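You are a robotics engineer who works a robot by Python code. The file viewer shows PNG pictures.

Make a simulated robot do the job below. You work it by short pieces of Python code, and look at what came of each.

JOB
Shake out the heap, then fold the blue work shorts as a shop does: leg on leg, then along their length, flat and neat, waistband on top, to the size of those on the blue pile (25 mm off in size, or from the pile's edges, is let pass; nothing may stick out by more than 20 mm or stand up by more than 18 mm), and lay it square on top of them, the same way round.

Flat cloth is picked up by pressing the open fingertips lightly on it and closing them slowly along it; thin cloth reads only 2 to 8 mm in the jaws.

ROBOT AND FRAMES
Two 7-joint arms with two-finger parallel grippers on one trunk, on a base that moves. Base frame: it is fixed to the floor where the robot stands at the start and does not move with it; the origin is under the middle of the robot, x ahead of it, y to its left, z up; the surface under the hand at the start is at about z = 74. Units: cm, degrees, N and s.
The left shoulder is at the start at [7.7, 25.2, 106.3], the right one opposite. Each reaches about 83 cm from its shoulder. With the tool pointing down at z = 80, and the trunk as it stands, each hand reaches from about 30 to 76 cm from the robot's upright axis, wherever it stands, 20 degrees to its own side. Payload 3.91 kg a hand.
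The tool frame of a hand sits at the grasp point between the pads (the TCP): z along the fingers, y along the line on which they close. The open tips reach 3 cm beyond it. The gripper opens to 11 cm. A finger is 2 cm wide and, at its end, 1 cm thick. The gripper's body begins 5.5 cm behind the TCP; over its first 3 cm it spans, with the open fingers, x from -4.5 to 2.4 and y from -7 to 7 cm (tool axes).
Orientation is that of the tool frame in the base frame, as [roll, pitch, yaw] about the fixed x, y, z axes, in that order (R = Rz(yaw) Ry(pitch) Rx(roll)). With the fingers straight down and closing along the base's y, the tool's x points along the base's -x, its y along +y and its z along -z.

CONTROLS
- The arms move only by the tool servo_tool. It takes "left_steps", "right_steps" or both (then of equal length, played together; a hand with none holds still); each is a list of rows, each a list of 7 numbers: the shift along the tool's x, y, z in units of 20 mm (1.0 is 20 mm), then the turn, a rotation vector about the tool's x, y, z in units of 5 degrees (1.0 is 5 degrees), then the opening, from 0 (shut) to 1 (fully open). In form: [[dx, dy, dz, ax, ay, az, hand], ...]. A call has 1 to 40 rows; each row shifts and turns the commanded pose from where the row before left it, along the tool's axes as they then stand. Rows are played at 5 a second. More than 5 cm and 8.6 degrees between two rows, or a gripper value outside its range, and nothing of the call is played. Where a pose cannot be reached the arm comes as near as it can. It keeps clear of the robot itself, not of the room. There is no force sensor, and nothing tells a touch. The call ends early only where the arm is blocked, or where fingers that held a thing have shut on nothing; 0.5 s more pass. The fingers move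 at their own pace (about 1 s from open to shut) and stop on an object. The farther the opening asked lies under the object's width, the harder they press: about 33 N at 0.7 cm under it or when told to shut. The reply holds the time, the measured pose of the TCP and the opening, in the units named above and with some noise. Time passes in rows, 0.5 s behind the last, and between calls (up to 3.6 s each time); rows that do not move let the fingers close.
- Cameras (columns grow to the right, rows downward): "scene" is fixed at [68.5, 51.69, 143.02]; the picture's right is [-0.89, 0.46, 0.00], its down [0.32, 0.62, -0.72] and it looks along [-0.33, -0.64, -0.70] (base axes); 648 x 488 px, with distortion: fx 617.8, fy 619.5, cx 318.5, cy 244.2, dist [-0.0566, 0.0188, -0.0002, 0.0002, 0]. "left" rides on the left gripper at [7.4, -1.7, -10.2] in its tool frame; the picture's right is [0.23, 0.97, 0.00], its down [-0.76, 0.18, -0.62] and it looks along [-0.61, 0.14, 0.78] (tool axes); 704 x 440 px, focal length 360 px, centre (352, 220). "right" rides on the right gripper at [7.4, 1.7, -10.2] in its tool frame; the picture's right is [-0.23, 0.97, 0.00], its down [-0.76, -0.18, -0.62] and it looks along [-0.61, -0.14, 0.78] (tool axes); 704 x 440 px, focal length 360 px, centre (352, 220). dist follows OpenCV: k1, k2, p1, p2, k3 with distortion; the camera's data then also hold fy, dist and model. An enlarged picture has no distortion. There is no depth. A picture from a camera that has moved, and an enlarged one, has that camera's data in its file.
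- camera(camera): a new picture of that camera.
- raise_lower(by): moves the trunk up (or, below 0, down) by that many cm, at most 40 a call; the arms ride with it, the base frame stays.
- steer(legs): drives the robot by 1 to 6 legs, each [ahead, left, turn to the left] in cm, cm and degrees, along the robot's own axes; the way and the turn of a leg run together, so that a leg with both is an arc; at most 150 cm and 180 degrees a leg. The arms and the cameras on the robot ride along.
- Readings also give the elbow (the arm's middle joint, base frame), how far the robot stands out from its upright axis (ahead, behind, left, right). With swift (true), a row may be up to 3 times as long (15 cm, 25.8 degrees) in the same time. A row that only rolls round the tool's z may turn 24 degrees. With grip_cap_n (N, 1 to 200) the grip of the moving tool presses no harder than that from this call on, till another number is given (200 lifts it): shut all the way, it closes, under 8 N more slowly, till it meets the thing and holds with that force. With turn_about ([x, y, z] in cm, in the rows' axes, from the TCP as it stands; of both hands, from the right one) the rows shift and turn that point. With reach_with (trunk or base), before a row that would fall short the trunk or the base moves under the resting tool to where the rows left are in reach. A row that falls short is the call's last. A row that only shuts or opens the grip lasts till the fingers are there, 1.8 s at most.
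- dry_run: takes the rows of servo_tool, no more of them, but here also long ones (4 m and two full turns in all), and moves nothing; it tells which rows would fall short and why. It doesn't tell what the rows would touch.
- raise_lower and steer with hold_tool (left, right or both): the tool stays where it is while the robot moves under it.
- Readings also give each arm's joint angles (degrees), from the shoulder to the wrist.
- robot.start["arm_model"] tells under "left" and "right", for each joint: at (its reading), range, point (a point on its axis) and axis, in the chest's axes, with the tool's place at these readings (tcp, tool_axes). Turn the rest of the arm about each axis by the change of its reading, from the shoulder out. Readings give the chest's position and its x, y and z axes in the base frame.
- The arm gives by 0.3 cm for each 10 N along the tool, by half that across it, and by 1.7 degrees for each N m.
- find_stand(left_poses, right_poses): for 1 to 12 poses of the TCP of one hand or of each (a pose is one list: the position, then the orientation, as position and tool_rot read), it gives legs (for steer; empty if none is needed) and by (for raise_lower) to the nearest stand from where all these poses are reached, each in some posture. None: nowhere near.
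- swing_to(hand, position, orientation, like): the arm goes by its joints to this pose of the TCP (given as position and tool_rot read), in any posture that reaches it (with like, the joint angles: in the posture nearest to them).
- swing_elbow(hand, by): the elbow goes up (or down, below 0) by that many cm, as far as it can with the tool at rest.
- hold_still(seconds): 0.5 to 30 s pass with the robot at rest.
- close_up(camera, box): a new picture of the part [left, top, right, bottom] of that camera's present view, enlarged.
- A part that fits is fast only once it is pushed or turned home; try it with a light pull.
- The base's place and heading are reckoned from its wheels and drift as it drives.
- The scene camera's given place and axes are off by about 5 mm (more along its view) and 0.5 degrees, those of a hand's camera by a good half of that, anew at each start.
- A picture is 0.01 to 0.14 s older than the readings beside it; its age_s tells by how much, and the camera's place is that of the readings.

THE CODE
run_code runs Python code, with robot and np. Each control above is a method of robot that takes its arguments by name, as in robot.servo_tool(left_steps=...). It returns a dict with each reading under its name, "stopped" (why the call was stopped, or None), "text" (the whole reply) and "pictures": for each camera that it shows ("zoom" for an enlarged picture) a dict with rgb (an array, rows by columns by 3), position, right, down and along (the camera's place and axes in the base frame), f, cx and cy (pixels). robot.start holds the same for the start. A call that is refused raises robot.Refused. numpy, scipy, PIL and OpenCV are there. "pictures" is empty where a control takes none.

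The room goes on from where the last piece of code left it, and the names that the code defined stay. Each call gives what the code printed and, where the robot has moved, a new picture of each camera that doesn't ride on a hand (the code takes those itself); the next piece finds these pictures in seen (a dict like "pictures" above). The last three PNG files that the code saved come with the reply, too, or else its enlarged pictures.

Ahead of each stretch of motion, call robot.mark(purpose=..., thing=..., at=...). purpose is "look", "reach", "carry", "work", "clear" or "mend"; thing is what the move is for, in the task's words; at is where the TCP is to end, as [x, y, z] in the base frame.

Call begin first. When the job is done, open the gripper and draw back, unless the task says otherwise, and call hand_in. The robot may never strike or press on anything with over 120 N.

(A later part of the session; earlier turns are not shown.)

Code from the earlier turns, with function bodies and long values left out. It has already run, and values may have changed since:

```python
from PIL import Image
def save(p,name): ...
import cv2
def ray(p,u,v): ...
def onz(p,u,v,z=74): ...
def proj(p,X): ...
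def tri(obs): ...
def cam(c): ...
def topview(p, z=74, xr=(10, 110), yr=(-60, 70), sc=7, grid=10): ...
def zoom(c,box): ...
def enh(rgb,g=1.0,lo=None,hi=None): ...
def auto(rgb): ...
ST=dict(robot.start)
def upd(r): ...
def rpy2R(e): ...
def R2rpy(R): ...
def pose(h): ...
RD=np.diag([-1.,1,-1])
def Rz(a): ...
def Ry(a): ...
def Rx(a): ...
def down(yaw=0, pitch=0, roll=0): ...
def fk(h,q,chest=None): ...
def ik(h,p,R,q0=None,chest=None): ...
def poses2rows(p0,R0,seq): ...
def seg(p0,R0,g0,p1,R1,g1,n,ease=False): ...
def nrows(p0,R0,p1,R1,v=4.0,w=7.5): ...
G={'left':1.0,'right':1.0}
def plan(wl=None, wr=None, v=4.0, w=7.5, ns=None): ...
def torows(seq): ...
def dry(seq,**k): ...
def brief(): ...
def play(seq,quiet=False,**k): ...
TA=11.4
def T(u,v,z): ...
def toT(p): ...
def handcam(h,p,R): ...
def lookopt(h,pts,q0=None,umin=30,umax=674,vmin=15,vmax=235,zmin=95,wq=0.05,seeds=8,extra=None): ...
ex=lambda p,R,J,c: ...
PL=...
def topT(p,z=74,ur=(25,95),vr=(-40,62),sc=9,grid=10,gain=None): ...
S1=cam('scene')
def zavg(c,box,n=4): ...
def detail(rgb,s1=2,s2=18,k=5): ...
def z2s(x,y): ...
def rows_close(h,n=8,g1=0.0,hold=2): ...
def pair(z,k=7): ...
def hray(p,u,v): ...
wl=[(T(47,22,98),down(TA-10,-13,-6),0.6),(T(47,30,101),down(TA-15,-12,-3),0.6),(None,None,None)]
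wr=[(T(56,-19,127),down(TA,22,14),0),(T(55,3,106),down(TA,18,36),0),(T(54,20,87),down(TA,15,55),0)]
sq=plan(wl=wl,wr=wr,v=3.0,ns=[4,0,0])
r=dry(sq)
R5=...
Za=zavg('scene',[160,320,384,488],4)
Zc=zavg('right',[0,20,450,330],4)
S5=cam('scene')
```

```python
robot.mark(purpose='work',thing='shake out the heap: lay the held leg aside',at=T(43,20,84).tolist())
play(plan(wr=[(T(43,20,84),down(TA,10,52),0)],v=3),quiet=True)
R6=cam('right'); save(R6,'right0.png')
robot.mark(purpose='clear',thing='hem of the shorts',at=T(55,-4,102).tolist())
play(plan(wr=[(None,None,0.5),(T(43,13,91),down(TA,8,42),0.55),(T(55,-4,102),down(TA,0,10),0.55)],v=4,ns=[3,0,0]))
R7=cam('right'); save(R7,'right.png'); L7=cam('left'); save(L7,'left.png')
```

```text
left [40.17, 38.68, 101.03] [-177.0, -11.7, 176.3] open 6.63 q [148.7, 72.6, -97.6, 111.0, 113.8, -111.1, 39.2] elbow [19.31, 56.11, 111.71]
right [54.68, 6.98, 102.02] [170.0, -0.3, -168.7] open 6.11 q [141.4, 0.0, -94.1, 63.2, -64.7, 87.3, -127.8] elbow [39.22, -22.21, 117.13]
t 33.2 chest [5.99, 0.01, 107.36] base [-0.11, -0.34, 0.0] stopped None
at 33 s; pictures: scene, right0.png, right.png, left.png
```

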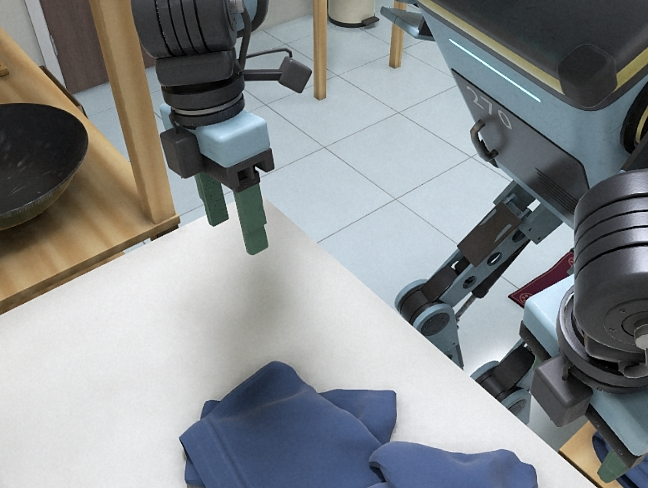

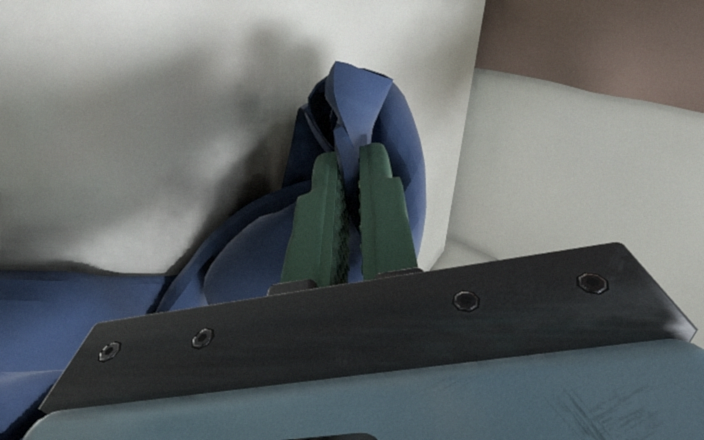

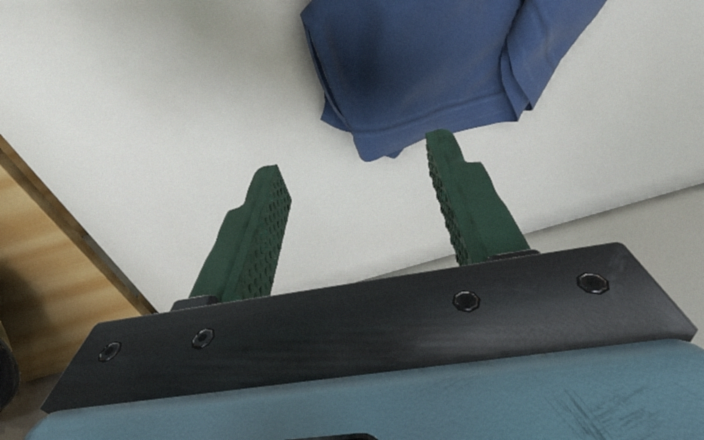

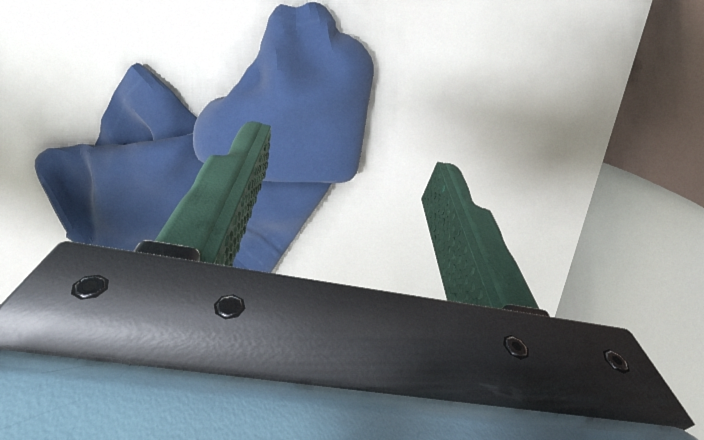

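```python
S7=cam('scene')
kw=dict(z=75,ur=(33,80),vr=(-15,35),sc=13,grid=5,gain=1)
Image.fromarray(np.hstack([topT(R7,**kw),topT(L7,**kw)])).save('z0.png')
Zc=zavg('right',[290,0,610,200],4); Image.fromarray(pair(Zc)).save('z1.png')
Zd=zavg('left',[100,80,400,290],4); Image.fromarray(pair(Zd)).save('z2.png')
```

```text
at 33 s; pictures: z0.png, z1.png, z2.png
```

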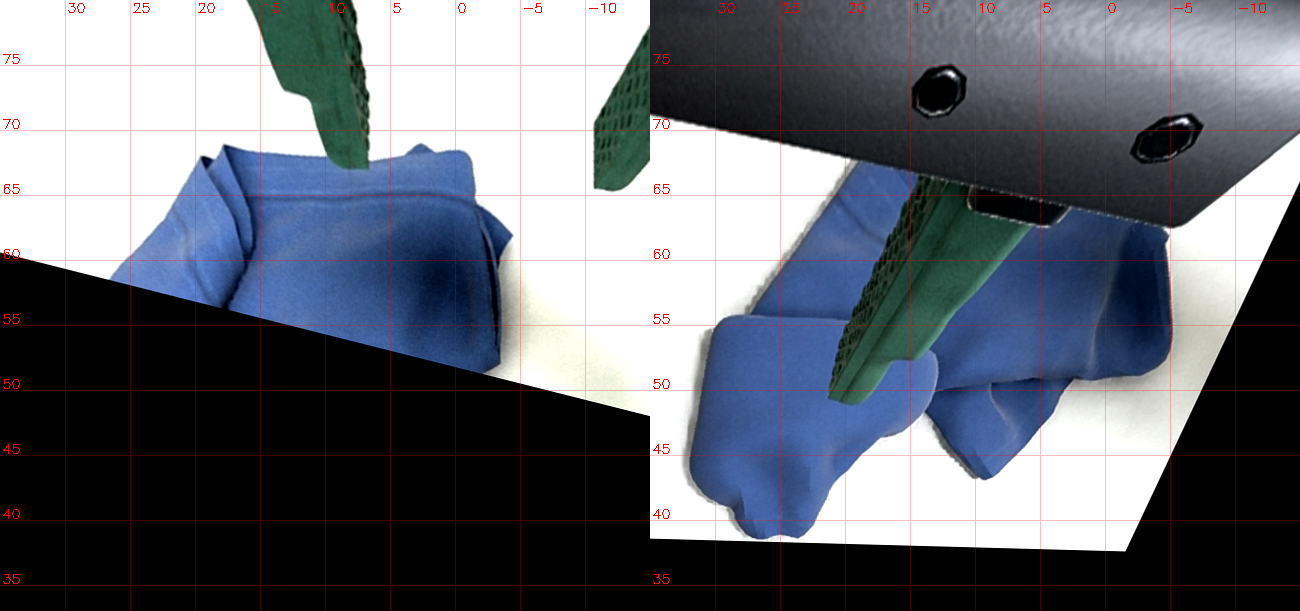

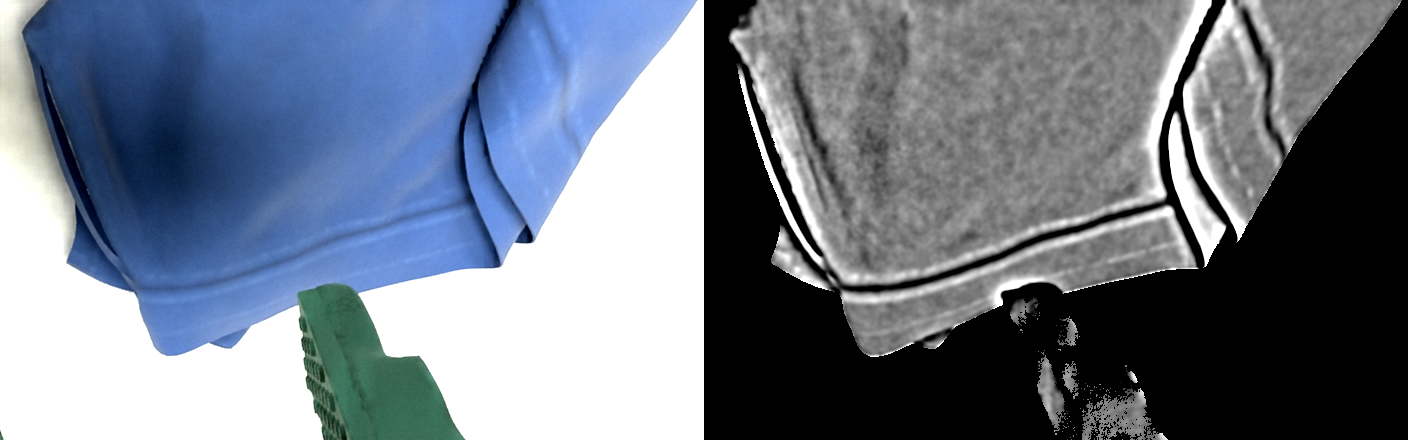

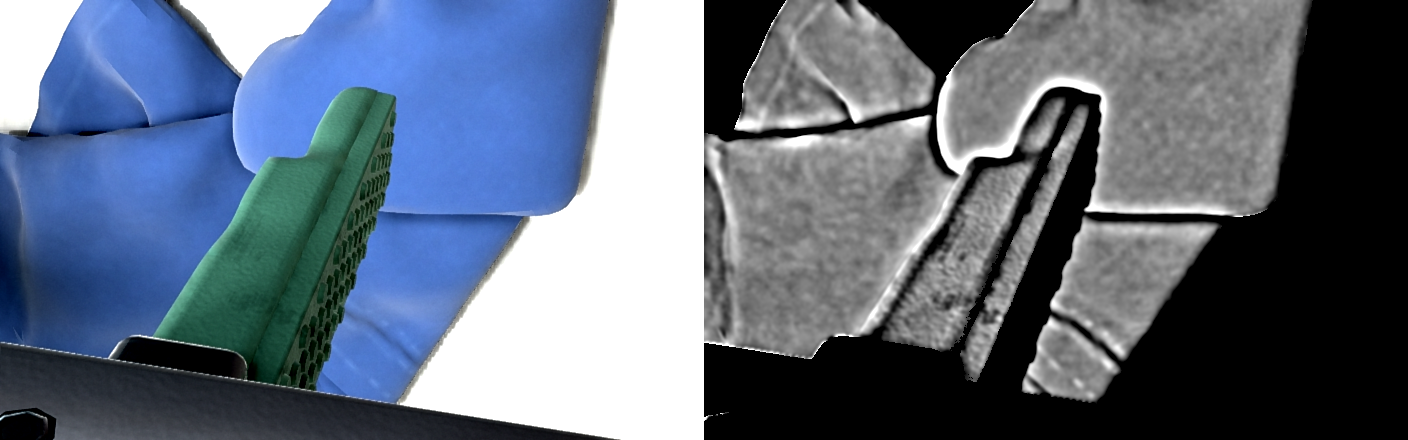

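```python
Za=zavg('scene',[165,385,265,488],4); Zc=zavg('right',[305,85,435,175],4)
Image.fromarray(auto(Za['rgb'])).save('z0.png'); Image.fromarray(auto(Zc['rgb'])).save('z1.png')
```

```text
at 33 s; pictures: z0.png, z1.png
```

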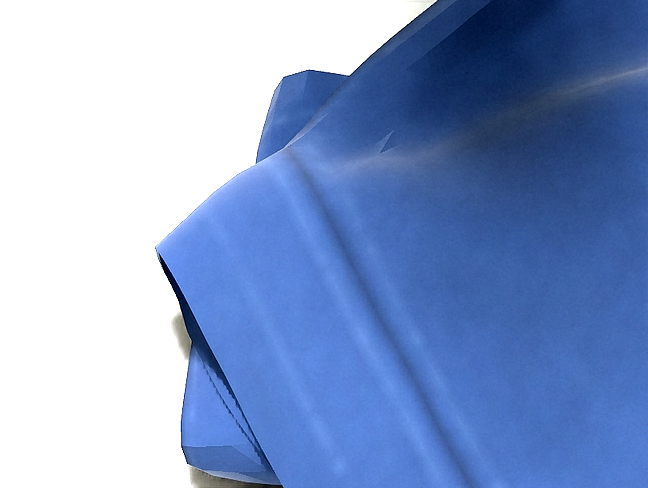

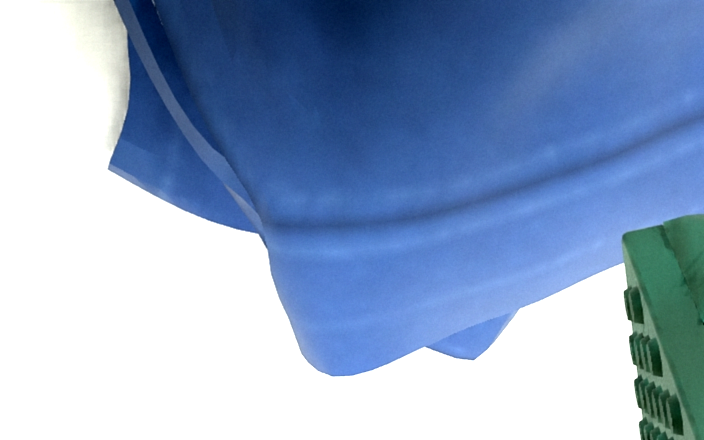

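```python
for n,a,b in [('W2',(157,249),(312,368)),('W2b',(172,275),(335,376)),('seam',(288,148),(266,228)),('lowA',(284,77),(109,168)),('lowB',(186,462),(474,359))]:
    X,e=tri([(Za,*a),(Zc,*b)]); print(n,toT(X),np.round(e,2))
```

```text
W2 [67.66 -1.28 76.01] [0.1 0.1]
W2b [67.85 -0.64 75.98] [0.14 0.14]
seam [63.72 -1.5  76.45] [0. 0.]
lowA [62.24 -4.48 74.51] [0.08 0.08]
lowB [69.71  2.93 73.99] [0.02 0.02]
at 33 s; pictures: none, as the robot has not moved
```

```python
def P6(p,R): return [*map(float,p),*map(float,R2rpy(R))]
def stand(L=None,Rr=None):
    k={}
    if L: k['left_poses']=[P6(*a) for a in L]
    if Rr: k['right_poses']=[P6(*a) for a in Rr]
    r=robot.find_stand(**k); return r['text']
vc=3
for pf in (25,40):
  for far,near in ((77,39),(74,40)):
    F=[(T(far,vc+28,77),down(TA,pf)),(T(far,vc,100),down(TA,pf)),(T(far,vc-28,79),down(TA,pf))]
    N=[(T(near,vc+17.5,77),down(TA)),(T(near,vc,92),down(TA)),(T(near,vc-17.5,79),down(TA))]
    print(pf,far,near,'left far:',stand(F,N)); print('   right far:',stand(N,F))
print('knees',tri([(PL,153,105),(S1,432,320)]),tri([(PL,270,145),(S1,497,380)]))
```

```text
25 77 39 left far: legs: None
by: None
   right far: legs: None
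by: None
25 74 40 left far: legs: None
by: None
   right far: legs: None
by: None
40 77 39 left far: legs: None
by: None
   right far: legs: None
by: None
40 74 40 left far: legs: None
by: None
   right far: legs: None
by: None
knees (array([12.22, -9.8 , 46.8 ]), [2.6160616078592276, 2.616061607859236]) (array([14.95, 13.57, 54.28]), [0.046501117614661296, 0.0465011176146569])
at 33 s; pictures: scene
```

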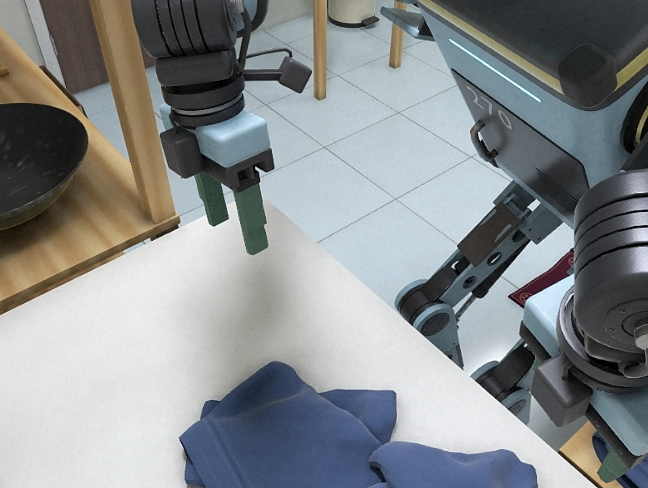

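```python
def standT(L=None,Rr=None):
    k={}
    if L: k['left_poses']=[P6(*a) for a in L]
    if Rr: k['right_poses']=[P6(*a) for a in Rr]
    r=robot.find_stand(**k)
    if r['legs'] is None: return None
    x,y,h=ST['robot x, y, heading']
    for a,l,t in r['legs']:
        hh=np.radians(h+t/2); x+=a*np.cos(hh)-l*np.sin(hh); y+=a*np.sin(hh)+l*np.cos(hh); h+=t
    return 'legs',r['legs'],'u,v',toT([x,y,0])[:2],'head',round(h-TA,1),'by',r['by']
vc=3
for pf in (30,45):
  for far,near in ((76,39),):
    F=[(T(far,vc+28,77),down(TA,pf)),(T(far,vc,98),down(TA,pf)),(T(far,vc-28,79),down(TA,pf))]
    N=[(T(near,vc+17.5,77),down(TA)),(T(near,vc,90),down(TA)),(T(near,vc-17.5,79),down(TA))]
    for nm,sl in (('start',slice(0,1)),('first',slice(0,2)),('second',slice(1,3)),('end',slice(2,3))):
        print(pf,nm,'left far:',standT(F[sl],N[sl])); print('   right far:',standT(N[sl],F[sl]))
```

```text
30 start left far: ('legs', [[7.5, 7.5, 0.0], [0.0, 0.0, 15.0]], 'u,v', array([8.66, 5.56]), 'head', 3.6, 'by', -10.0)
   right far: ('legs', [[7.5, 7.5, 0.0], [0.0, 0.0, 60.0]], 'u,v', array([8.66, 5.56]), 'head', 48.6, 'by', 0.0)
30 first left far: ('legs', [[15.0, 7.5, 0.0], [0.0, 0.0, 15.0]], 'u,v', array([16.01,  4.08]), 'head', 3.6, 'by', 10.0)
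   right far: ('legs', [[15.0, 0.0, 0.0], [0.0, 0.0, 60.0]], 'u,v', array([14.53, -3.28]), 'head', 48.6, 'by', 10.0)
30 second left far: None
   right far: ('legs', [[15.0, -7.5, 0.0], [0.0, 0.0, 30.0]], 'u,v', array([ 13.05, -10.63]), 'head', 18.6, 'by', 0.0)
30 end left far: ('legs', [[15.0, -22.5, 0.0]], 'u,v', array([ 10.08, -25.33]), 'head', -11.4, 'by', 0.0)
   right far: ('legs', [[15.0, 0.0, 0.0]], 'u,v', array([14.53, -3.28]), 'head', -11.4, 'by', 0.0)
45 start left far: ('legs', [[7.5, 7.5, 0.0], [0.0, 0.0, 15.0]], 'u,v', array([8.66, 5.56]), 'head', 3.6, 'by', 0.0)
   right far: ('legs', [[7.5, 7.5, 0.0], [0.0, 0.0, 60.0]], 'u,v', array([8.66, 5.56]), 'head', 48.6, 'by', 0.0)
45 first left far: ('legs', [[15.0, 7.5, 0.0], [0.0, 0.0, 15.0]], 'u,v', array([16.01,  4.08]), 'head', 3.6, 'by', 10.0)
   right far: ('legs', [[15.0, 0.0, 0.0], [0.0, 0.0, 60.0]], 'u,v', array([14.53, -3.28]), 'head', 48.6, 'by', 10.0)
45 second left far: None
   right far: ('legs', [[15.0, 7.5, 0.0]], 'u,v', array([16.01,  4.08]), 'head', -11.4, 'by', 10.0)
45 end left far: ('legs', [[15.0, -15.0, 0.0]], 'u,v', array([ 11.56, -17.98]), 'head', -11.4, 'by', 0.0)
   right far: ('legs', [[7.5, 0.0, 0.0]], 'u,v', array([ 7.18, -1.79]), 'head', -11.4, 'by', -10.0)
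at 33 s; pictures: scene
```

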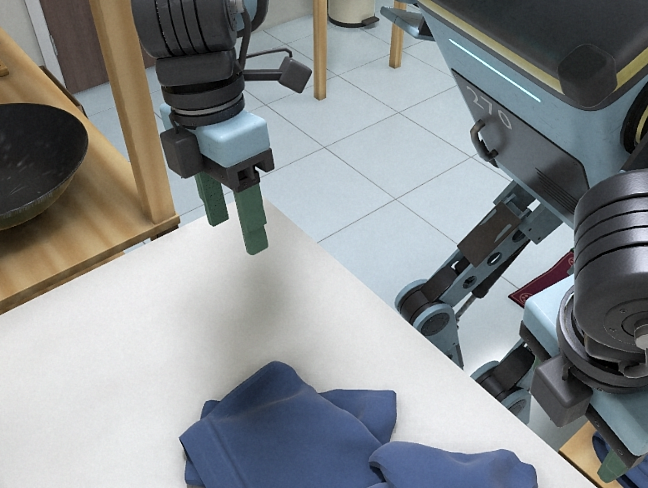

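```python
def ori(yaw,lu=0,lv=0):
    # yaw relative to the table; then fingers lean toward +u by lu and toward +v by lv
    return Rz(TA)@Ry(-lu)@Rx(lv)@Rz(yaw)@RD
def chest_at(ub,vb,head,dz=0,pitch=32.2):
    h=head+TA; C=Rz(h)@Ry(pitch); b=T(ub,vb,0)
    return b+Rz(h)@np.array([6.1,0.35,0])+np.array([0,0,107.4+dz]),C
def sim(h,W,chest=None,q=None,start=None,show=True):
    p0,R0=start if start else pose(h); out=[]
    for (p,R,*_) in W:
        n=nrows(p0,R0,p,R,8,20); worst=0
        for a,b,_g in seg(p0,R0,0,p,R,0,n):
            q,e,J=ik(h,a,b,q,chest); worst=max(worst,e)
        if show: print(h[0],toT(p).round(),'q',q.round(),'err',round(worst,1),'elb',toT(J[3]).round(),'wr',toT(J[5]).round())
        p0,R0=p,R
    return q
for y0,y1 in ((0,90),(-179,-90)):
    print('left option',y0)
    W=[(T(60,12,95),ori((y0-15)/2)),(T(65.7,.2,88),ori(y0)),(T(65.7,.2,78.2),ori(y0)),(T(62,16,100),ori((y0+y1)/2,15)),(T(52,28,126),ori(y1,45)),(T(38,28,124),ori(y1,20)),(T(60,28,104),ori(y1,30)),(T(74,28,86),ori(y1,40)),(T(64,28,95),ori(y1,20)),(T(49,28,79),ori(y1,20))]
    sim('left',W)
print('right')
W=[(T(56,-16,96),ori(-70)),(T(62,-4,85),ori(-135,12,12)),(T(62,-4,77),ori(-135,12,12)),(T(55,-14,105),ori(-100,30)),(T(52,-14,134),ori(-90,55)),(T(38,-14,134),ori(-90,30)),(T(62,-14,112),ori(-90,45)),(T(78,-14,94),ori(-90,60)),(T(64,-14,104),ori(-90,40)),(T(39,-14,79),ori(-90,20))]
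sim('right',W)
```

```text
left option 0
l [60. 12. 95.] q [ 138.   41. -100.   90.  102.  -90.   52.] err 0.0 elb [ 42.  37. 113.] wr [ 60.  12. 114.]
l [66.  0. 88.] q [ 129.   17. -101.   62.  100.  -85.   55.] err 0.0 elb [ 46.  24. 109.] wr [ 66.   0. 107.]
l [66.  0. 78.] q [ 120.   16. -104.   59.   96.  -76.   54.] err 0.0 elb [ 46.  23. 104.] wr [66.  0. 97.]
l [ 62.  16. 100.] q [ 145.   48. -101.   98.   93.  -87.  105.] err 0.0 elb [ 39.  41. 115.] wr [ 57.  16. 118.]
l [ 52.  28. 126.] q [ 168.   65.  -80.  108.   88. -106.  141.] err 0.0 elb [ 29.  49. 119.] wr [ 39.  28. 139.]
l [ 38.  28. 124.] q [ 168.   70.  -74.  120.  118. -113.  159.] err 6.8 elb [ 28.  51. 117.] wr [ 32.  28. 137.]
l [ 60.  28. 104.] q [148.  70. -96. 112.  81. -86. 142.] err 1.7 elb [ 31.  50. 112.] wr [ 50.  28. 120.]
l [74. 28. 86.] q [ 125.   59. -104.   89.   59.  -51.  146.] err 0.0 elb [ 37.  46. 107.] wr [ 62.  28. 101.]
l [64. 28. 95.] q [ 138.   65. -100.  100.   83.  -80.  137.] err 0.0 elb [ 34.  48. 111.] wr [ 57.  28. 113.]
l [49. 28. 79.] q [ 123.   81. -111.  132.   57.  -67.  160.] err 0.0 elb [ 27.  53. 105.] wr [42. 28. 97.]
left option -179
l [60. 12. 95.] q [135.  41. -95.  90.  99. -93. -36.] err 0.0 elb [ 42.  37. 112.] wr [ 60.  12. 114.]
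l [66.  0. 88.] q [ 125.   18.  -95.   62.   94.  -88. -123.] err 0.0 elb [ 46.  24. 108.] wr [ 66.   0. 107.]
l [66.  0. 78.] q [ 117.   16.  -98.   59.   90.  -79. -124.] err 0.0 elb [ 46.  23. 103.] wr [66.  0. 97.]
l [ 62.  16. 100.] q [138.  49. -92.  98.  89. -91. -75.] err 0.0 elb [ 40.  41. 113.] wr [ 57.  16. 118.]
l [ 52.  28. 126.] q [ 165.   64.  -77.  108.   87. -107.  -39.] err 0.0 elb [ 30.  49. 118.] wr [ 39.  28. 139.]
l [ 38.  28. 124.] q [ 168.   70.  -74.  120.  118. -113.  -21.] err 6.8 elb [ 28.  51. 117.] wr [ 32.  28. 137.]
l [ 60.  28. 104.] q [148.  70. -96. 112.  81. -86. -38.] err 1.7 elb [ 31.  50. 112.] wr [ 50.  28. 120.]
l [74. 28. 86.] q [ 125.   59. -104.   89.   59.  -51.  -34.] err 0.0 elb [ 37.  46. 107.] wr [ 62.  28. 101.]
l [64. 28. 95.] q [ 138.   65. -100.  100.   83.  -80.  -43.] err 0.0 elb [ 34.  48. 111.] wr [ 57.  28. 113.]
l [49. 28. 79.] q [ 123.   81. -111.  132.   57.  -67.  -20.] err 0.0 elb [ 27.  53. 105.] wr [42. 28. 97.]
right
r [ 56. -16.  96.] q [ 144.   11. -109.   73.  -65.   83.  -65.] err 0.0 elb [ 32. -36. 118.] wr [ 56. -16. 115.]
r [62. -4. 85.] q [ 133.   -4. -117.   59.  -66.   56.   -0.] err 0.0 elb [ 36. -27. 111.] wr [ 58.  -8. 103.]
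r [62. -4. 77.] q [ 125.   -7. -120.   55.  -69.   50.   -1.] err 0.0 elb [ 36. -26. 106.] wr [58. -8. 95.]
r [ 55. -14. 105.] q [ 164.   15. -117.   96.  -78.   60.  -15.] err 0.0 elb [ 26. -37. 127.] wr [ 45. -14. 121.]
r [ 52. -14. 134.] q [168.  17. -82.  80. -95.  86. -34.] err 0.0 elb [ 23. -38. 130.] wr [ 36. -14. 145.]
r [ 38. -14. 134.] q [168.  18. -66.  83. -74. 113. -27.] err 1.1 elb [ 22. -38. 130.] wr [ 29. -14. 150.]
r [ 62. -14. 112.] q [ 142.   16.  -85.   85. -110.   79.  -30.] err 0.0 elb [ 31. -39. 118.] wr [ 49. -14. 125.]
r [ 78. -14.  94.] q [ 122.    1.  -96.   51. -137.   44.  -28.] err 0.0 elb [ 36. -31. 106.] wr [ 62. -14. 104.]
r [ 64. -14. 104.] q [ 136.   15.  -88.   82. -111.   75.  -30.] err 0.0 elb [ 33. -38. 114.] wr [ 52. -14. 119.]
r [ 39. -14.  79.] q [ 116.   26. -103.  128. -124.   82.    5.] err 0.0 elb [ 30. -44. 102.] wr [ 33. -14.  97.]
at 33 s; pictures: none, as the robot has not moved
```

```python
wl=[(T(56,20,98),ori(-75),0.55),(T(62,8,94),ori(-135),0.5),(T(65.7,.2,86),ori(-179),0.48)]
wr=[(T(54,-17,100),ori(-45),0.55),(T(54,-22,97),ori(-90,8),0.55),(T(55,-22,95),ori(-120,10,8),0.55)]
sim('left',wl);sim('right',wr)
sq=plan(wl=wl,wr=wr,v=4,w=8.3); print(len(sq['left']))
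r=dry(sq)
if 'short' not in r['text']:
    robot.mark(purpose='reach',thing='waist corner of the shorts',at=T(65.7,.2,78.2).tolist())
    play(sq)
    L8=cam('left'); R8=cam('right'); S8=cam('scene')
    def markup(p,pts,name,sc=1,g=True):
        im=np.ascontiguousarray(auto(p['rgb']) if g else np.asarray(p['rgb']).astype(np.uint8))
        for uv in proj(p,pts): cv2.drawMarker(im,(int(round(uv[0])),int(round(uv[1]))),(255,0,0),cv2.MARKER_CROSS,9,1)
        if name: Image.fromarray(im).save(name)
        return im
    markup(L8,[T(67.66,-1.28,76),T(63.72,-1.5,76.45),T(62.24,-4.48,74.5),T(69.7,2.93,74),T(65.7,-2.4,75.2),T(65.7,2.8,75.2)],'left.png'); save(R8,'right.png')
```

```text
l [56. 20. 98.] q [140.  55. -95. 102. 102. -97. -17.] err 0.0 elb [ 38.  44. 113.] wr [ 56.  20. 117.]
l [62.  8. 94.] q [132.  34. -94.  82.  98. -93. -75.] err 0.0 elb [ 44.  33. 111.] wr [ 62.   8. 113.]
l [66.  0. 86.] q [ 124.   18.  -95.   62.   94.  -86. -123.] err 0.0 elb [ 46.  24. 107.] wr [ 66.   0. 105.]
r [ 54. -17. 100.] q [ 146.   15. -105.   77.  -65.   88.  -88.] err 0.0 elb [ 31. -38. 119.] wr [ 54. -17. 119.]
r [ 54. -22.  97.] q [ 149.   24. -113.   89.  -71.   75.  -42.] err 0.0 elb [ 29. -42. 120.] wr [ 51. -22. 116.]
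r [ 55. -22.  95.] q [ 147.   26. -114.   89.  -68.   66.  -16.] err 0.0 elb [ 28. -44. 118.] wr [ 52. -25. 114.]
22
every row is in reach
left [64.25, 13.4, 85.97] [179.9, 0.3, 12.5] open 5.41 q [122.9, 17.7, -94.7, 61.7, 93.1, -86.6, -123.6] elbow [40.3, 32.51, 106.6]
right [58.21, -10.43, 95.13] [174.9, -12.0, 72.8] open 6.11 q [146.1, 26.7, -112.6, 89.5, -69.9, 66.7, -15.3] elbow [36.4, -37.7, 118.0]
t 38.3 chest [5.84, 0.12, 107.51] base [-0.11, -0.33, 0.0] stopped None
at 38 s; pictures: scene, left.png, right.png
```

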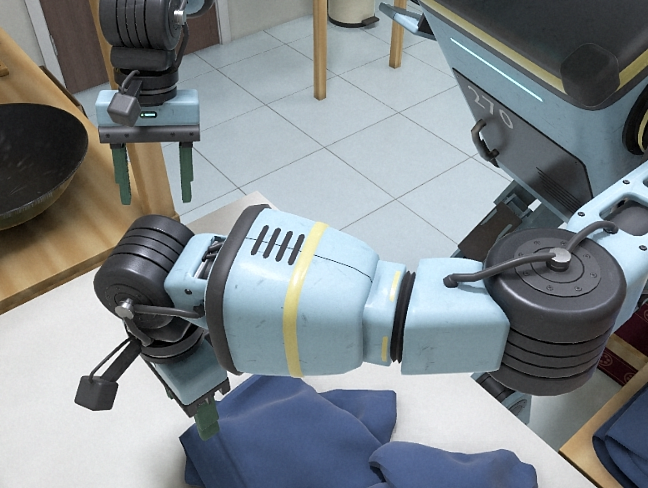

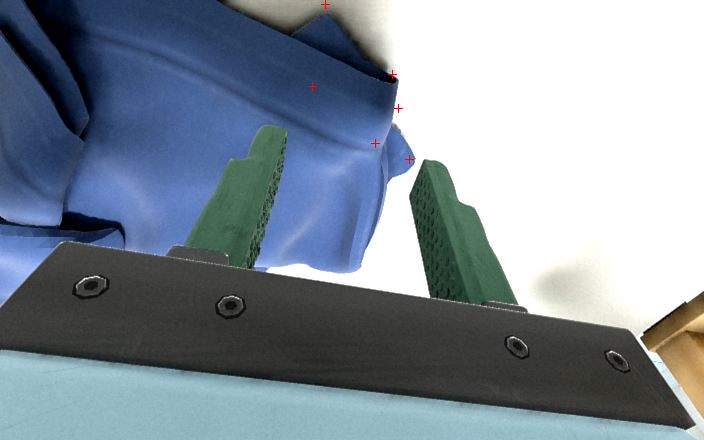

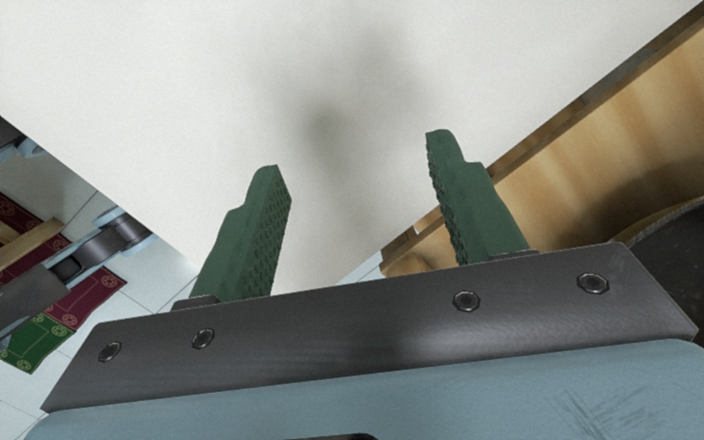

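```python
def close_slow(hs,step=0.07):
    hs=[hs] if isinstance(hs,str) else hs
    for it in range(4):
        g0={h:min(G[h],ST[h+'_opening']/11.0) for h in hs}
        n=max(2,int(np.ceil(max(g0.values())/step)))
        k={h+'_steps':[[0,0,0,0,0,0,float(g0[h]*(1-(i+1)/n))] for i in range(n)] for h in hs}
        r=upd(robot.servo_tool(**k))
        print([ST[h+'_opening'] for h in hs],r['stopped'])
        if not r['stopped']: break
    for h in hs: G[h]=0.0
play(plan(wl=[(T(65.5,-0.2,80.5),ori(-179),0.51),(T(65.5,-0.2,78.25),None,None)],ns=[0,2]))
print(toT(ST['left_position'])); La=cam('left')
close_slow('left'); brief(); Lb=cam('left')
Image.fromarray(np.hstack([auto(La['rgb']),auto(Lb['rgb'])])).save('left.png')
```

```text
left [64.33, 12.66, 78.24] [-179.8, -0.1, 12.5] open 5.71 q [115.6, 15.2, -95.7, 58.1, 88.3, -80.5, -124.2] elbow [40.31, 31.1, 102.4]
right [58.21, -10.44, 95.12] [174.8, -12.0, 72.8] open 6.11 q [146.1, 26.7, -112.6, 89.5, -69.9, 66.7, -15.3] elbow [36.4, -37.7, 118.0]
t 40.1 chest [5.84, 0.11, 107.52] base [-0.11, -0.34, 0.0] stopped None
[65.56 -0.31 78.24]
[0.63] None
left [64.32, 12.68, 78.2] [-179.9, 0.0, 12.5] open 0.63 q [116.8, 15.1, -98.2, 58.1, 90.5, -79.4, -124.3] elbow [40.4, 31.01, 102.89]
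right [58.21, -10.44, 95.13] [174.8, -12.0, 72.8] open 6.11 q [146.2, 26.7, -112.6, 89.5, -69.9, 66.8, -15.3] elbow [36.4, -37.71, 117.88]
t 52.7 chest [5.87, 0.14, 107.44] base [-0.11, -0.34, 0.0] stopped None
at 53 s; pictures: scene, left.png
```

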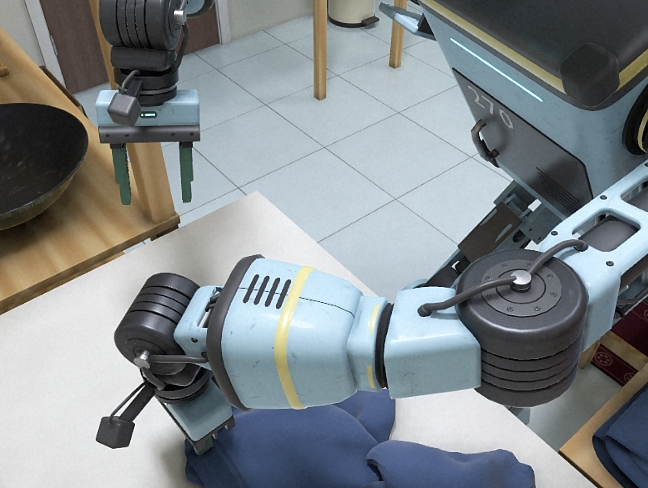

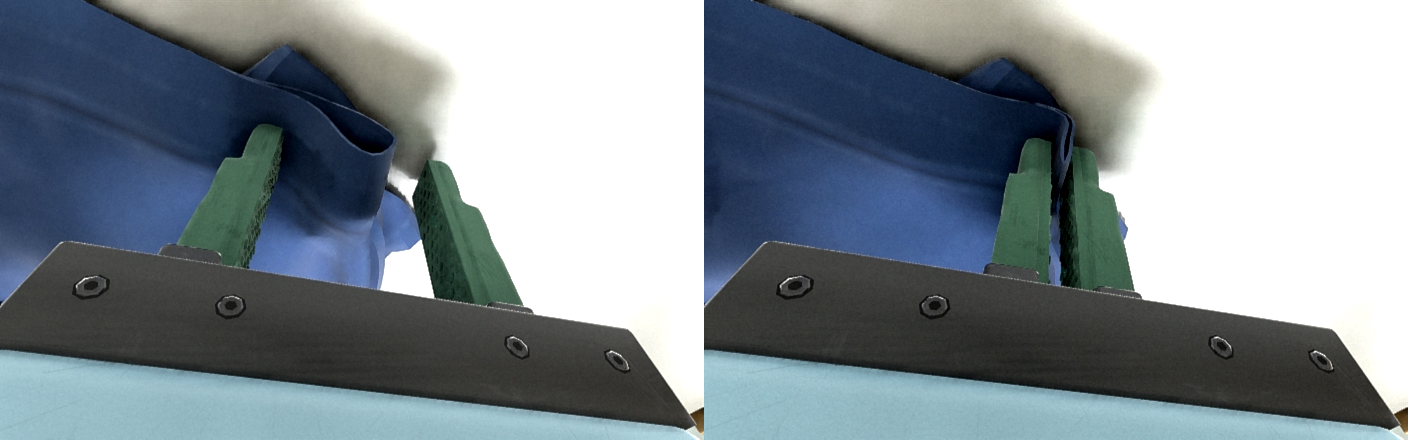

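```python
robot.mark(purpose='work',thing='shake out the shorts: lift the waist corner',at=T(63,16,96).tolist())
sq=plan(wl=[(T(65.5,1,84),ori(-175),0),(T(63,16,96),ori(-130,5),0)],v=3)
r=dry(sq)
if 'short' not in r['text']:
    play(sq); L9=cam('left'); S9=cam('scene'); markup(L9,[T(62.24,-4.48,74.5),T(69.7,2.93,74)],'left.png')
```

```text
every row is in reach
left [58.6, 28.12, 95.97] [176.2, -3.4, 61.1] open 0.4 q [134.2, 44.7, -93.4, 88.1, 94.2, -92.6, -75.8] elbow [32.92, 46.5, 111.6]
right [58.2, -10.45, 95.08] [174.9, -12.0, 72.8] open 6.11 q [146.3, 26.6, -112.9, 89.5, -69.6, 66.6, -15.4] elbow [36.39, -37.63, 117.99]
t 55.1 chest [5.88, 0.14, 107.46] base [-0.11, -0.34, 0.0] stopped None
at 55 s; pictures: scene, left.png
```

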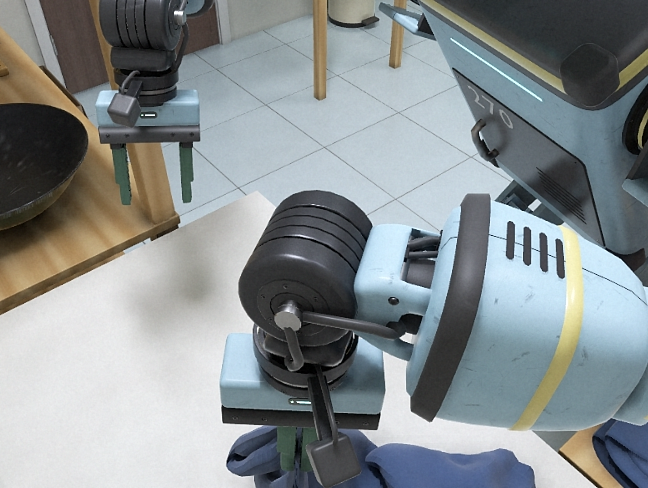

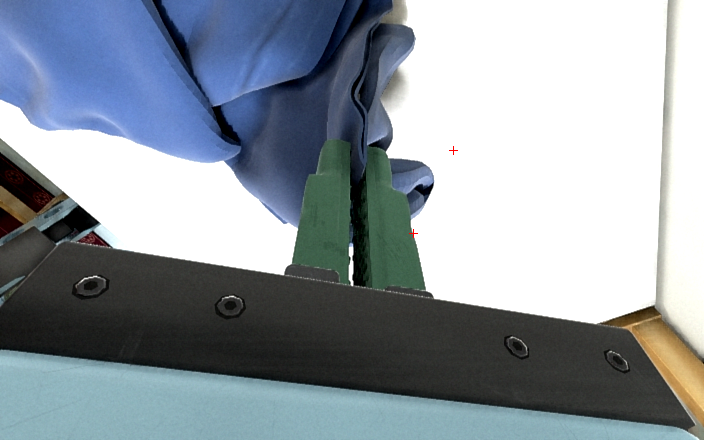

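```python
Za=zavg('scene',[205,400,385,488],3); Zc=zavg('left',[200,0,520,240],3)
Image.fromarray(pair(Za)).save('z0.png'); Image.fromarray(pair(Zc)).save('z1.png')
X,e=tri([(S9,228,458),(L9,433,178)]);print(toT(X),e)
```

```text
[66.39  9.19 86.16] [0.16569514954138018, 0.1656951495413826]
at 58 s; pictures: z0.png, z1.png
```

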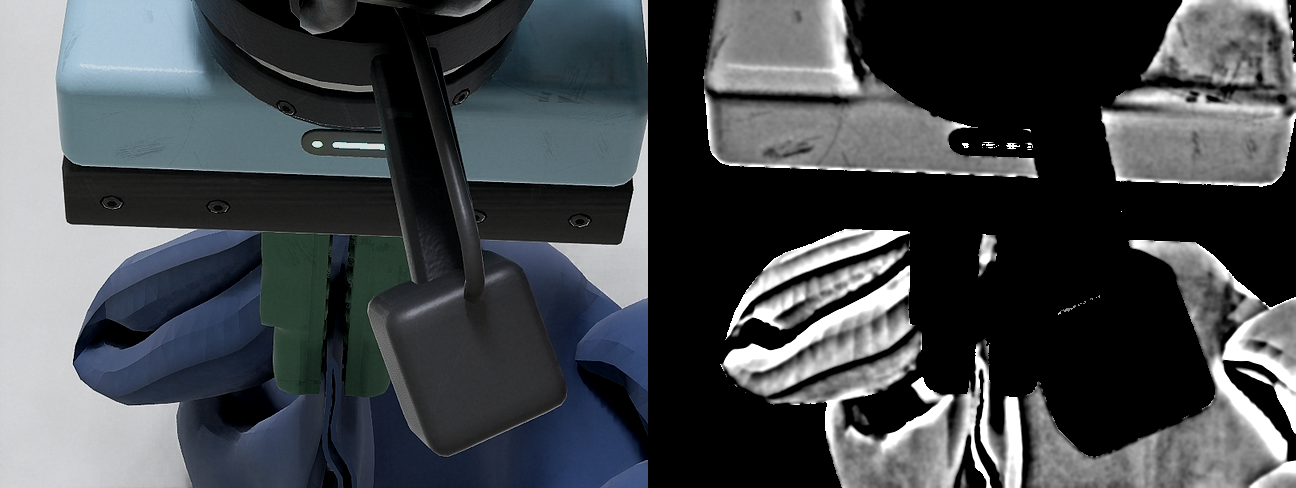

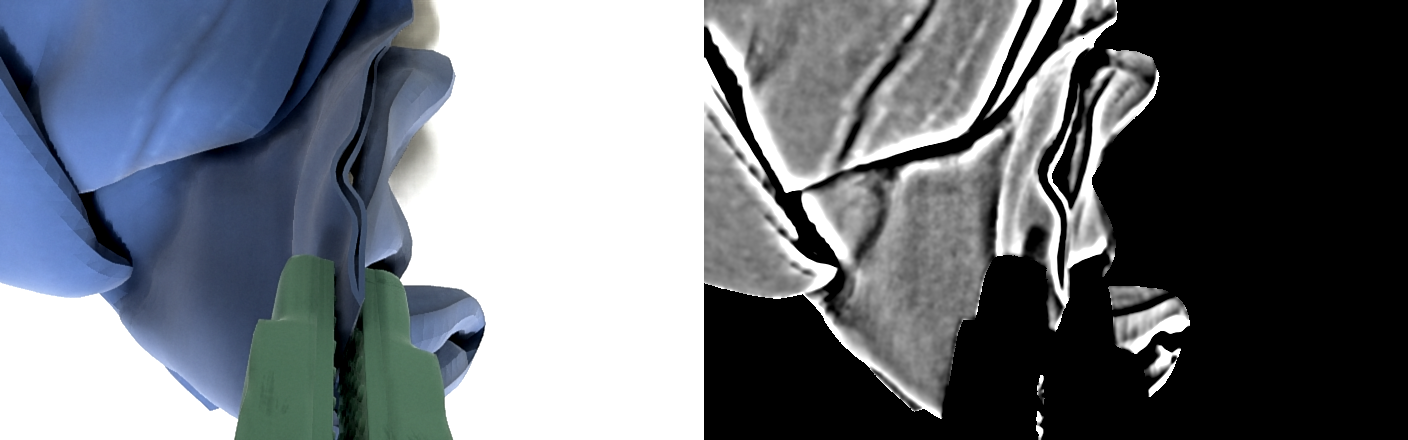

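```python
wl=[(T(60,13,110),ori(-110,15),0),(T(56,8,124),ori(-90,30),0)]
sim('left',wl)
sq=plan(wl=wl,v=4.5)
r=dry(sq)
if 'short' not in r['text']:
    robot.mark(purpose='work',thing='shake out the shorts: lift the waist corner',at=wl[-1][0].tolist())
    play(sq); L9=cam('left'); S9=cam('scene'); Image.fromarray(auto(L9['rgb'])).save('left.png')
```

```text
l [ 60.  13. 110.] q [ 148.   41.  -89.   91.   97. -101.  -49.] err 0.0 elb [ 40.  38. 118.] wr [ 55.  13. 128.]
l [ 56.   8. 124.] q [ 162.   32.  -85.   87.   95. -105.  -25.] err 0.0 elb [ 38.  34. 126.] wr [ 46.   8. 140.]
every row is in reach
left [53.33, 18.96, 124.04] [149.8, 0.1, 101.7] open 0.4 q [161.1, 31.9, -83.9, 87.0, 94.2, -106.2, -24.3] elbow [30.71, 40.2, 125.39]
right [58.21, -10.45, 95.09] [174.9, -12.0, 72.8] open 6.11 q [146.4, 26.6, -112.8, 89.5, -69.6, 66.6, -15.4] elbow [36.41, -37.69, 118.01]
t 60.4 chest [5.88, 0.13, 107.42] base [-0.11, -0.34, 0.0] stopped None
at 61 s; pictures: scene, left.png
```

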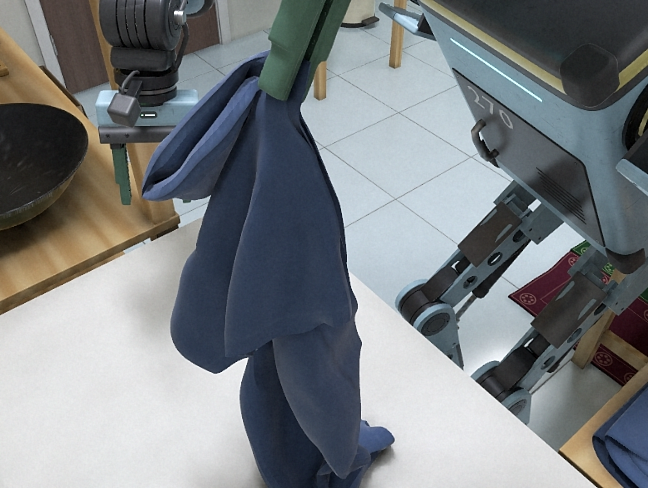

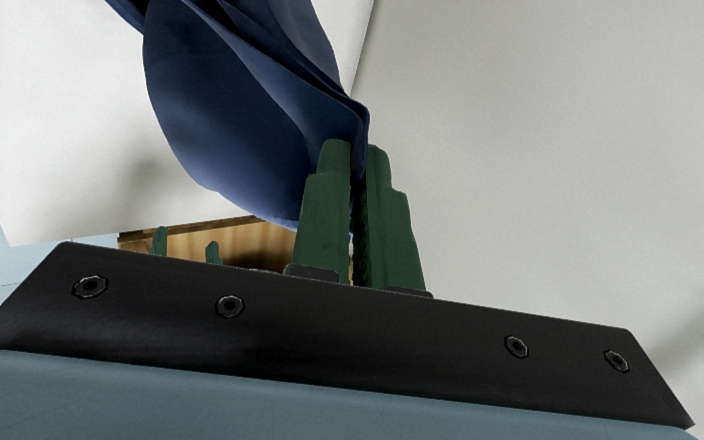

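```python
Za=zoom('scene',[130,20,360,220]); Zb=zoom('scene',[130,200,420,488]); Zc=zoom('left',[200,60,440,260])
Image.fromarray(pair(Za)).save('z0.png'); Image.fromarray(pair(Zb)).save('z1.png');Image.fromarray(pair(Zc)).save('z2.png')
```

```text
at 64 s; pictures: z0.png, z1.png, z2.png
```

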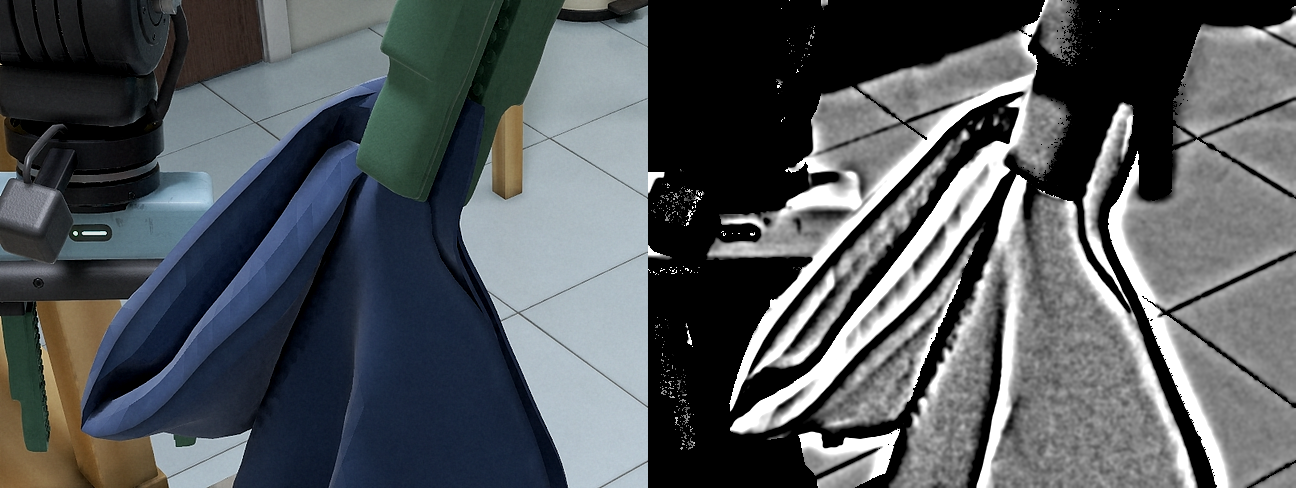

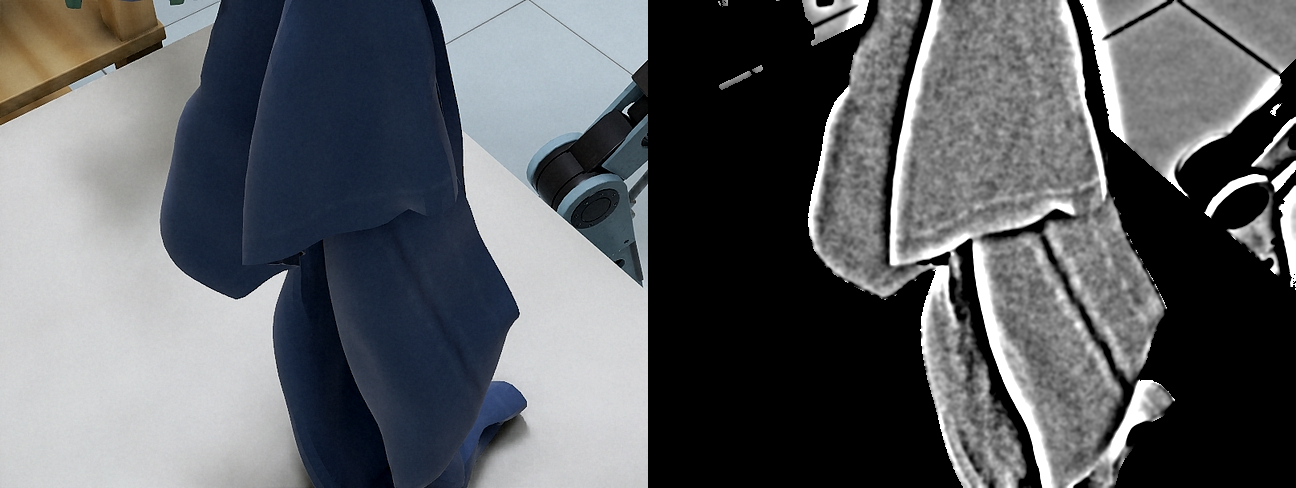

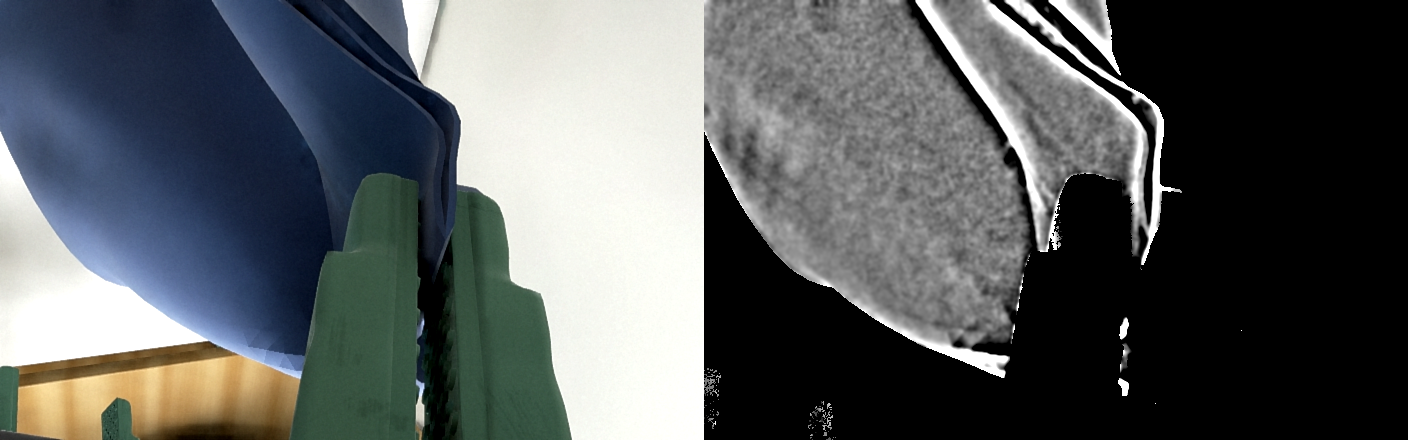

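```python
S10=cam('scene'); L10=cam('left')
Zb=zoom('scene',[140,260,440,488]); Zc=zoom('left',[80,0,400,200])
Image.fromarray(pair(Zb)).save('z1.png');Image.fromarray(pair(Zc)).save('z2.png')
markup(S10,[T(56,8,z) for z in (74,80,90,100,110,120)],'z0.png')
print(robot.camera(camera='scene')['text'])
```

```text
taken
at 66 s; pictures: z1.png, z2.png, z0.png
```

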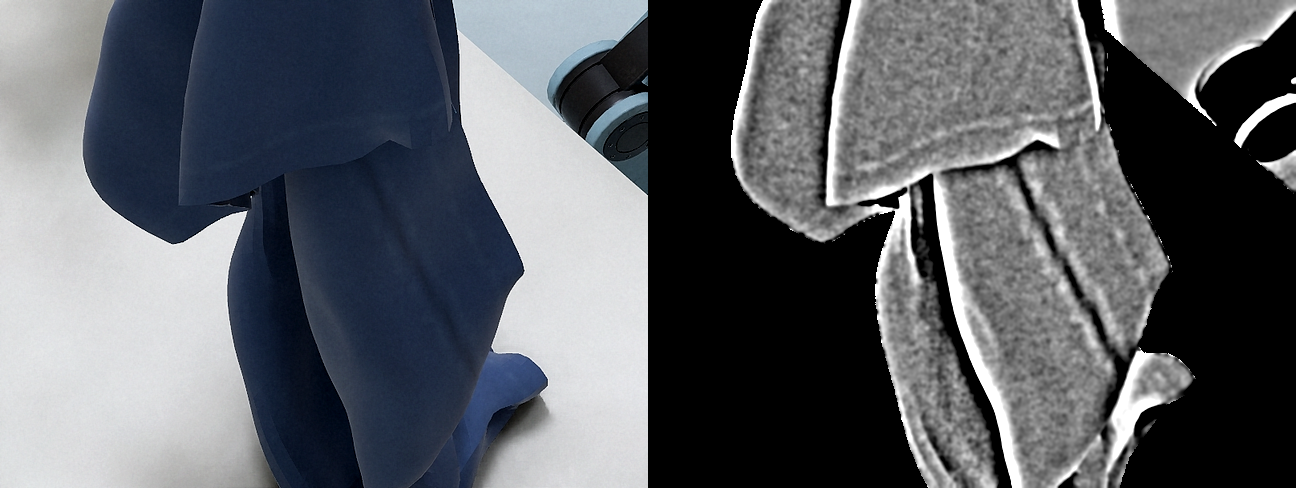

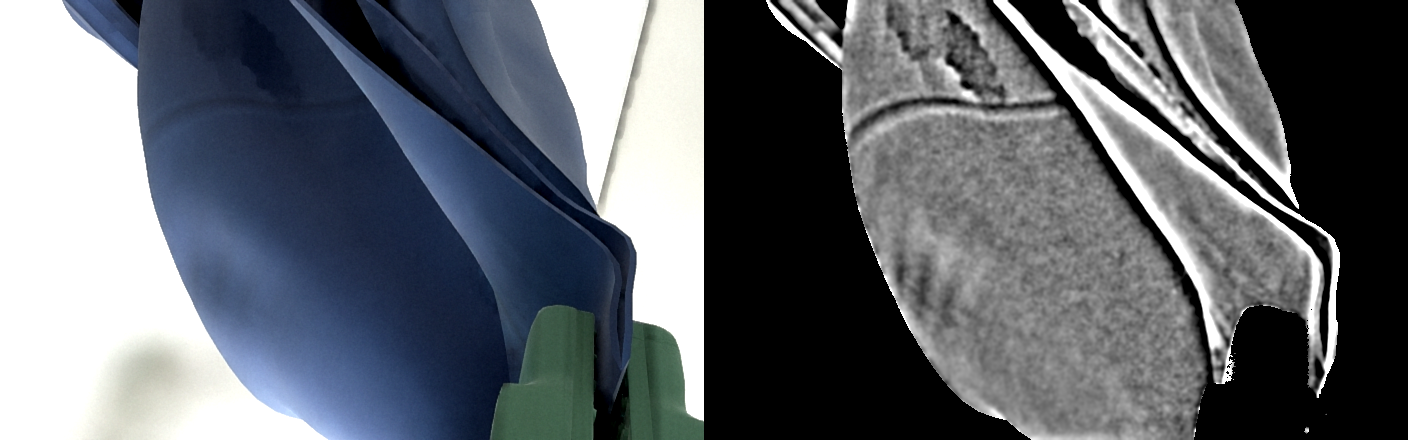

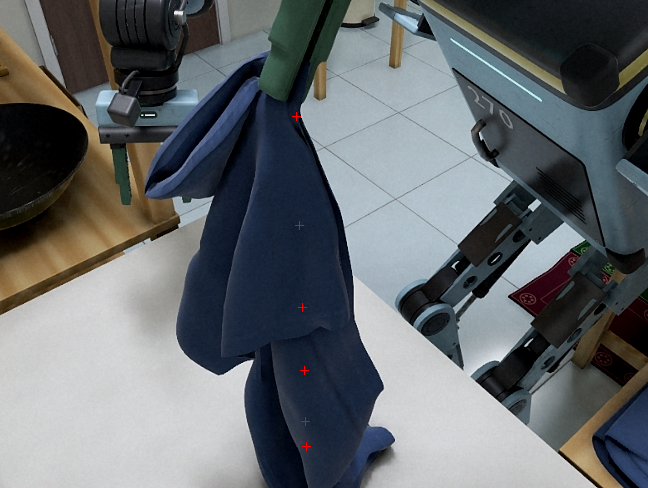

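```python
wl=[(T(57,-5,116),ori(-150,15,-8),0),(T(57,-17,99),ori(-200,5,-20),0)]
wr=[(T(46,-24,99),ori(-80,5,0),0.5),(T(42,-25,100),ori(-55,0,0),0.5)]
sim('left',wl);sim('right',wr)
sq=plan(wl=wl,wr=wr,v=3,w=8); print(len(sq['left']))
r=dry(sq)
if 'short' not in r['text']:
    robot.mark(purpose='mend',thing='leg of the shorts caught with the waist corner: lay its hem corner on the table',at=wl[-1][0].tolist())
    play(sq); R11=cam('right'); S11=cam('scene'); L11=cam('left'); Image.fromarray(np.hstack([auto(L11['rgb']),auto(R11['rgb'])])).save('hands.png')
```

```text
l [ 57.  -5. 116.] q [ 149.   16.  -81.   74.   99. -100.  -80.] err 0.0 elb [ 42.  24. 122.] wr [ 52.  -2. 134.]
l [ 57. -17.  99.] q [ 129.    7.  -82.   71.   94.  -80. -125.] err 0.0 elb [ 45.  18. 111.] wr [ 55. -11. 117.]
r [ 46. -24.  99.] q [ 154.   34. -110.  106.  -69.   79.  -46.] err 0.0 elb [ 24. -47. 121.] wr [ 44. -24. 118.]
r [ 42. -25. 100.] q [ 154.   38. -107.  110.  -66.   85.  -69.] err 0.0 elb [ 23. -49. 120.] wr [ 42. -25. 119.]
15
every row is in reach
left [59.15, -5.59, 99.1] [162.5, -11.3, -7.7] open 0.4 q [130.0, 7.4, -82.9, 71.1, 95.2, -79.5, -124.9] elbow [40.68, 26.52, 111.22]
right [46.26, -16.39, 100.0] [-179.8, -0.2, 136.1] open 5.51 q [151.1, 39.0, -103.3, 110.1, -67.0, 87.8, -68.0] elbow [32.31, -43.88, 119.1]
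t 70.5 chest [6.0, -0.0, 107.34] base [-0.11, -0.34, 0.0] stopped None
at 71 s; pictures: scene, hands.png
```

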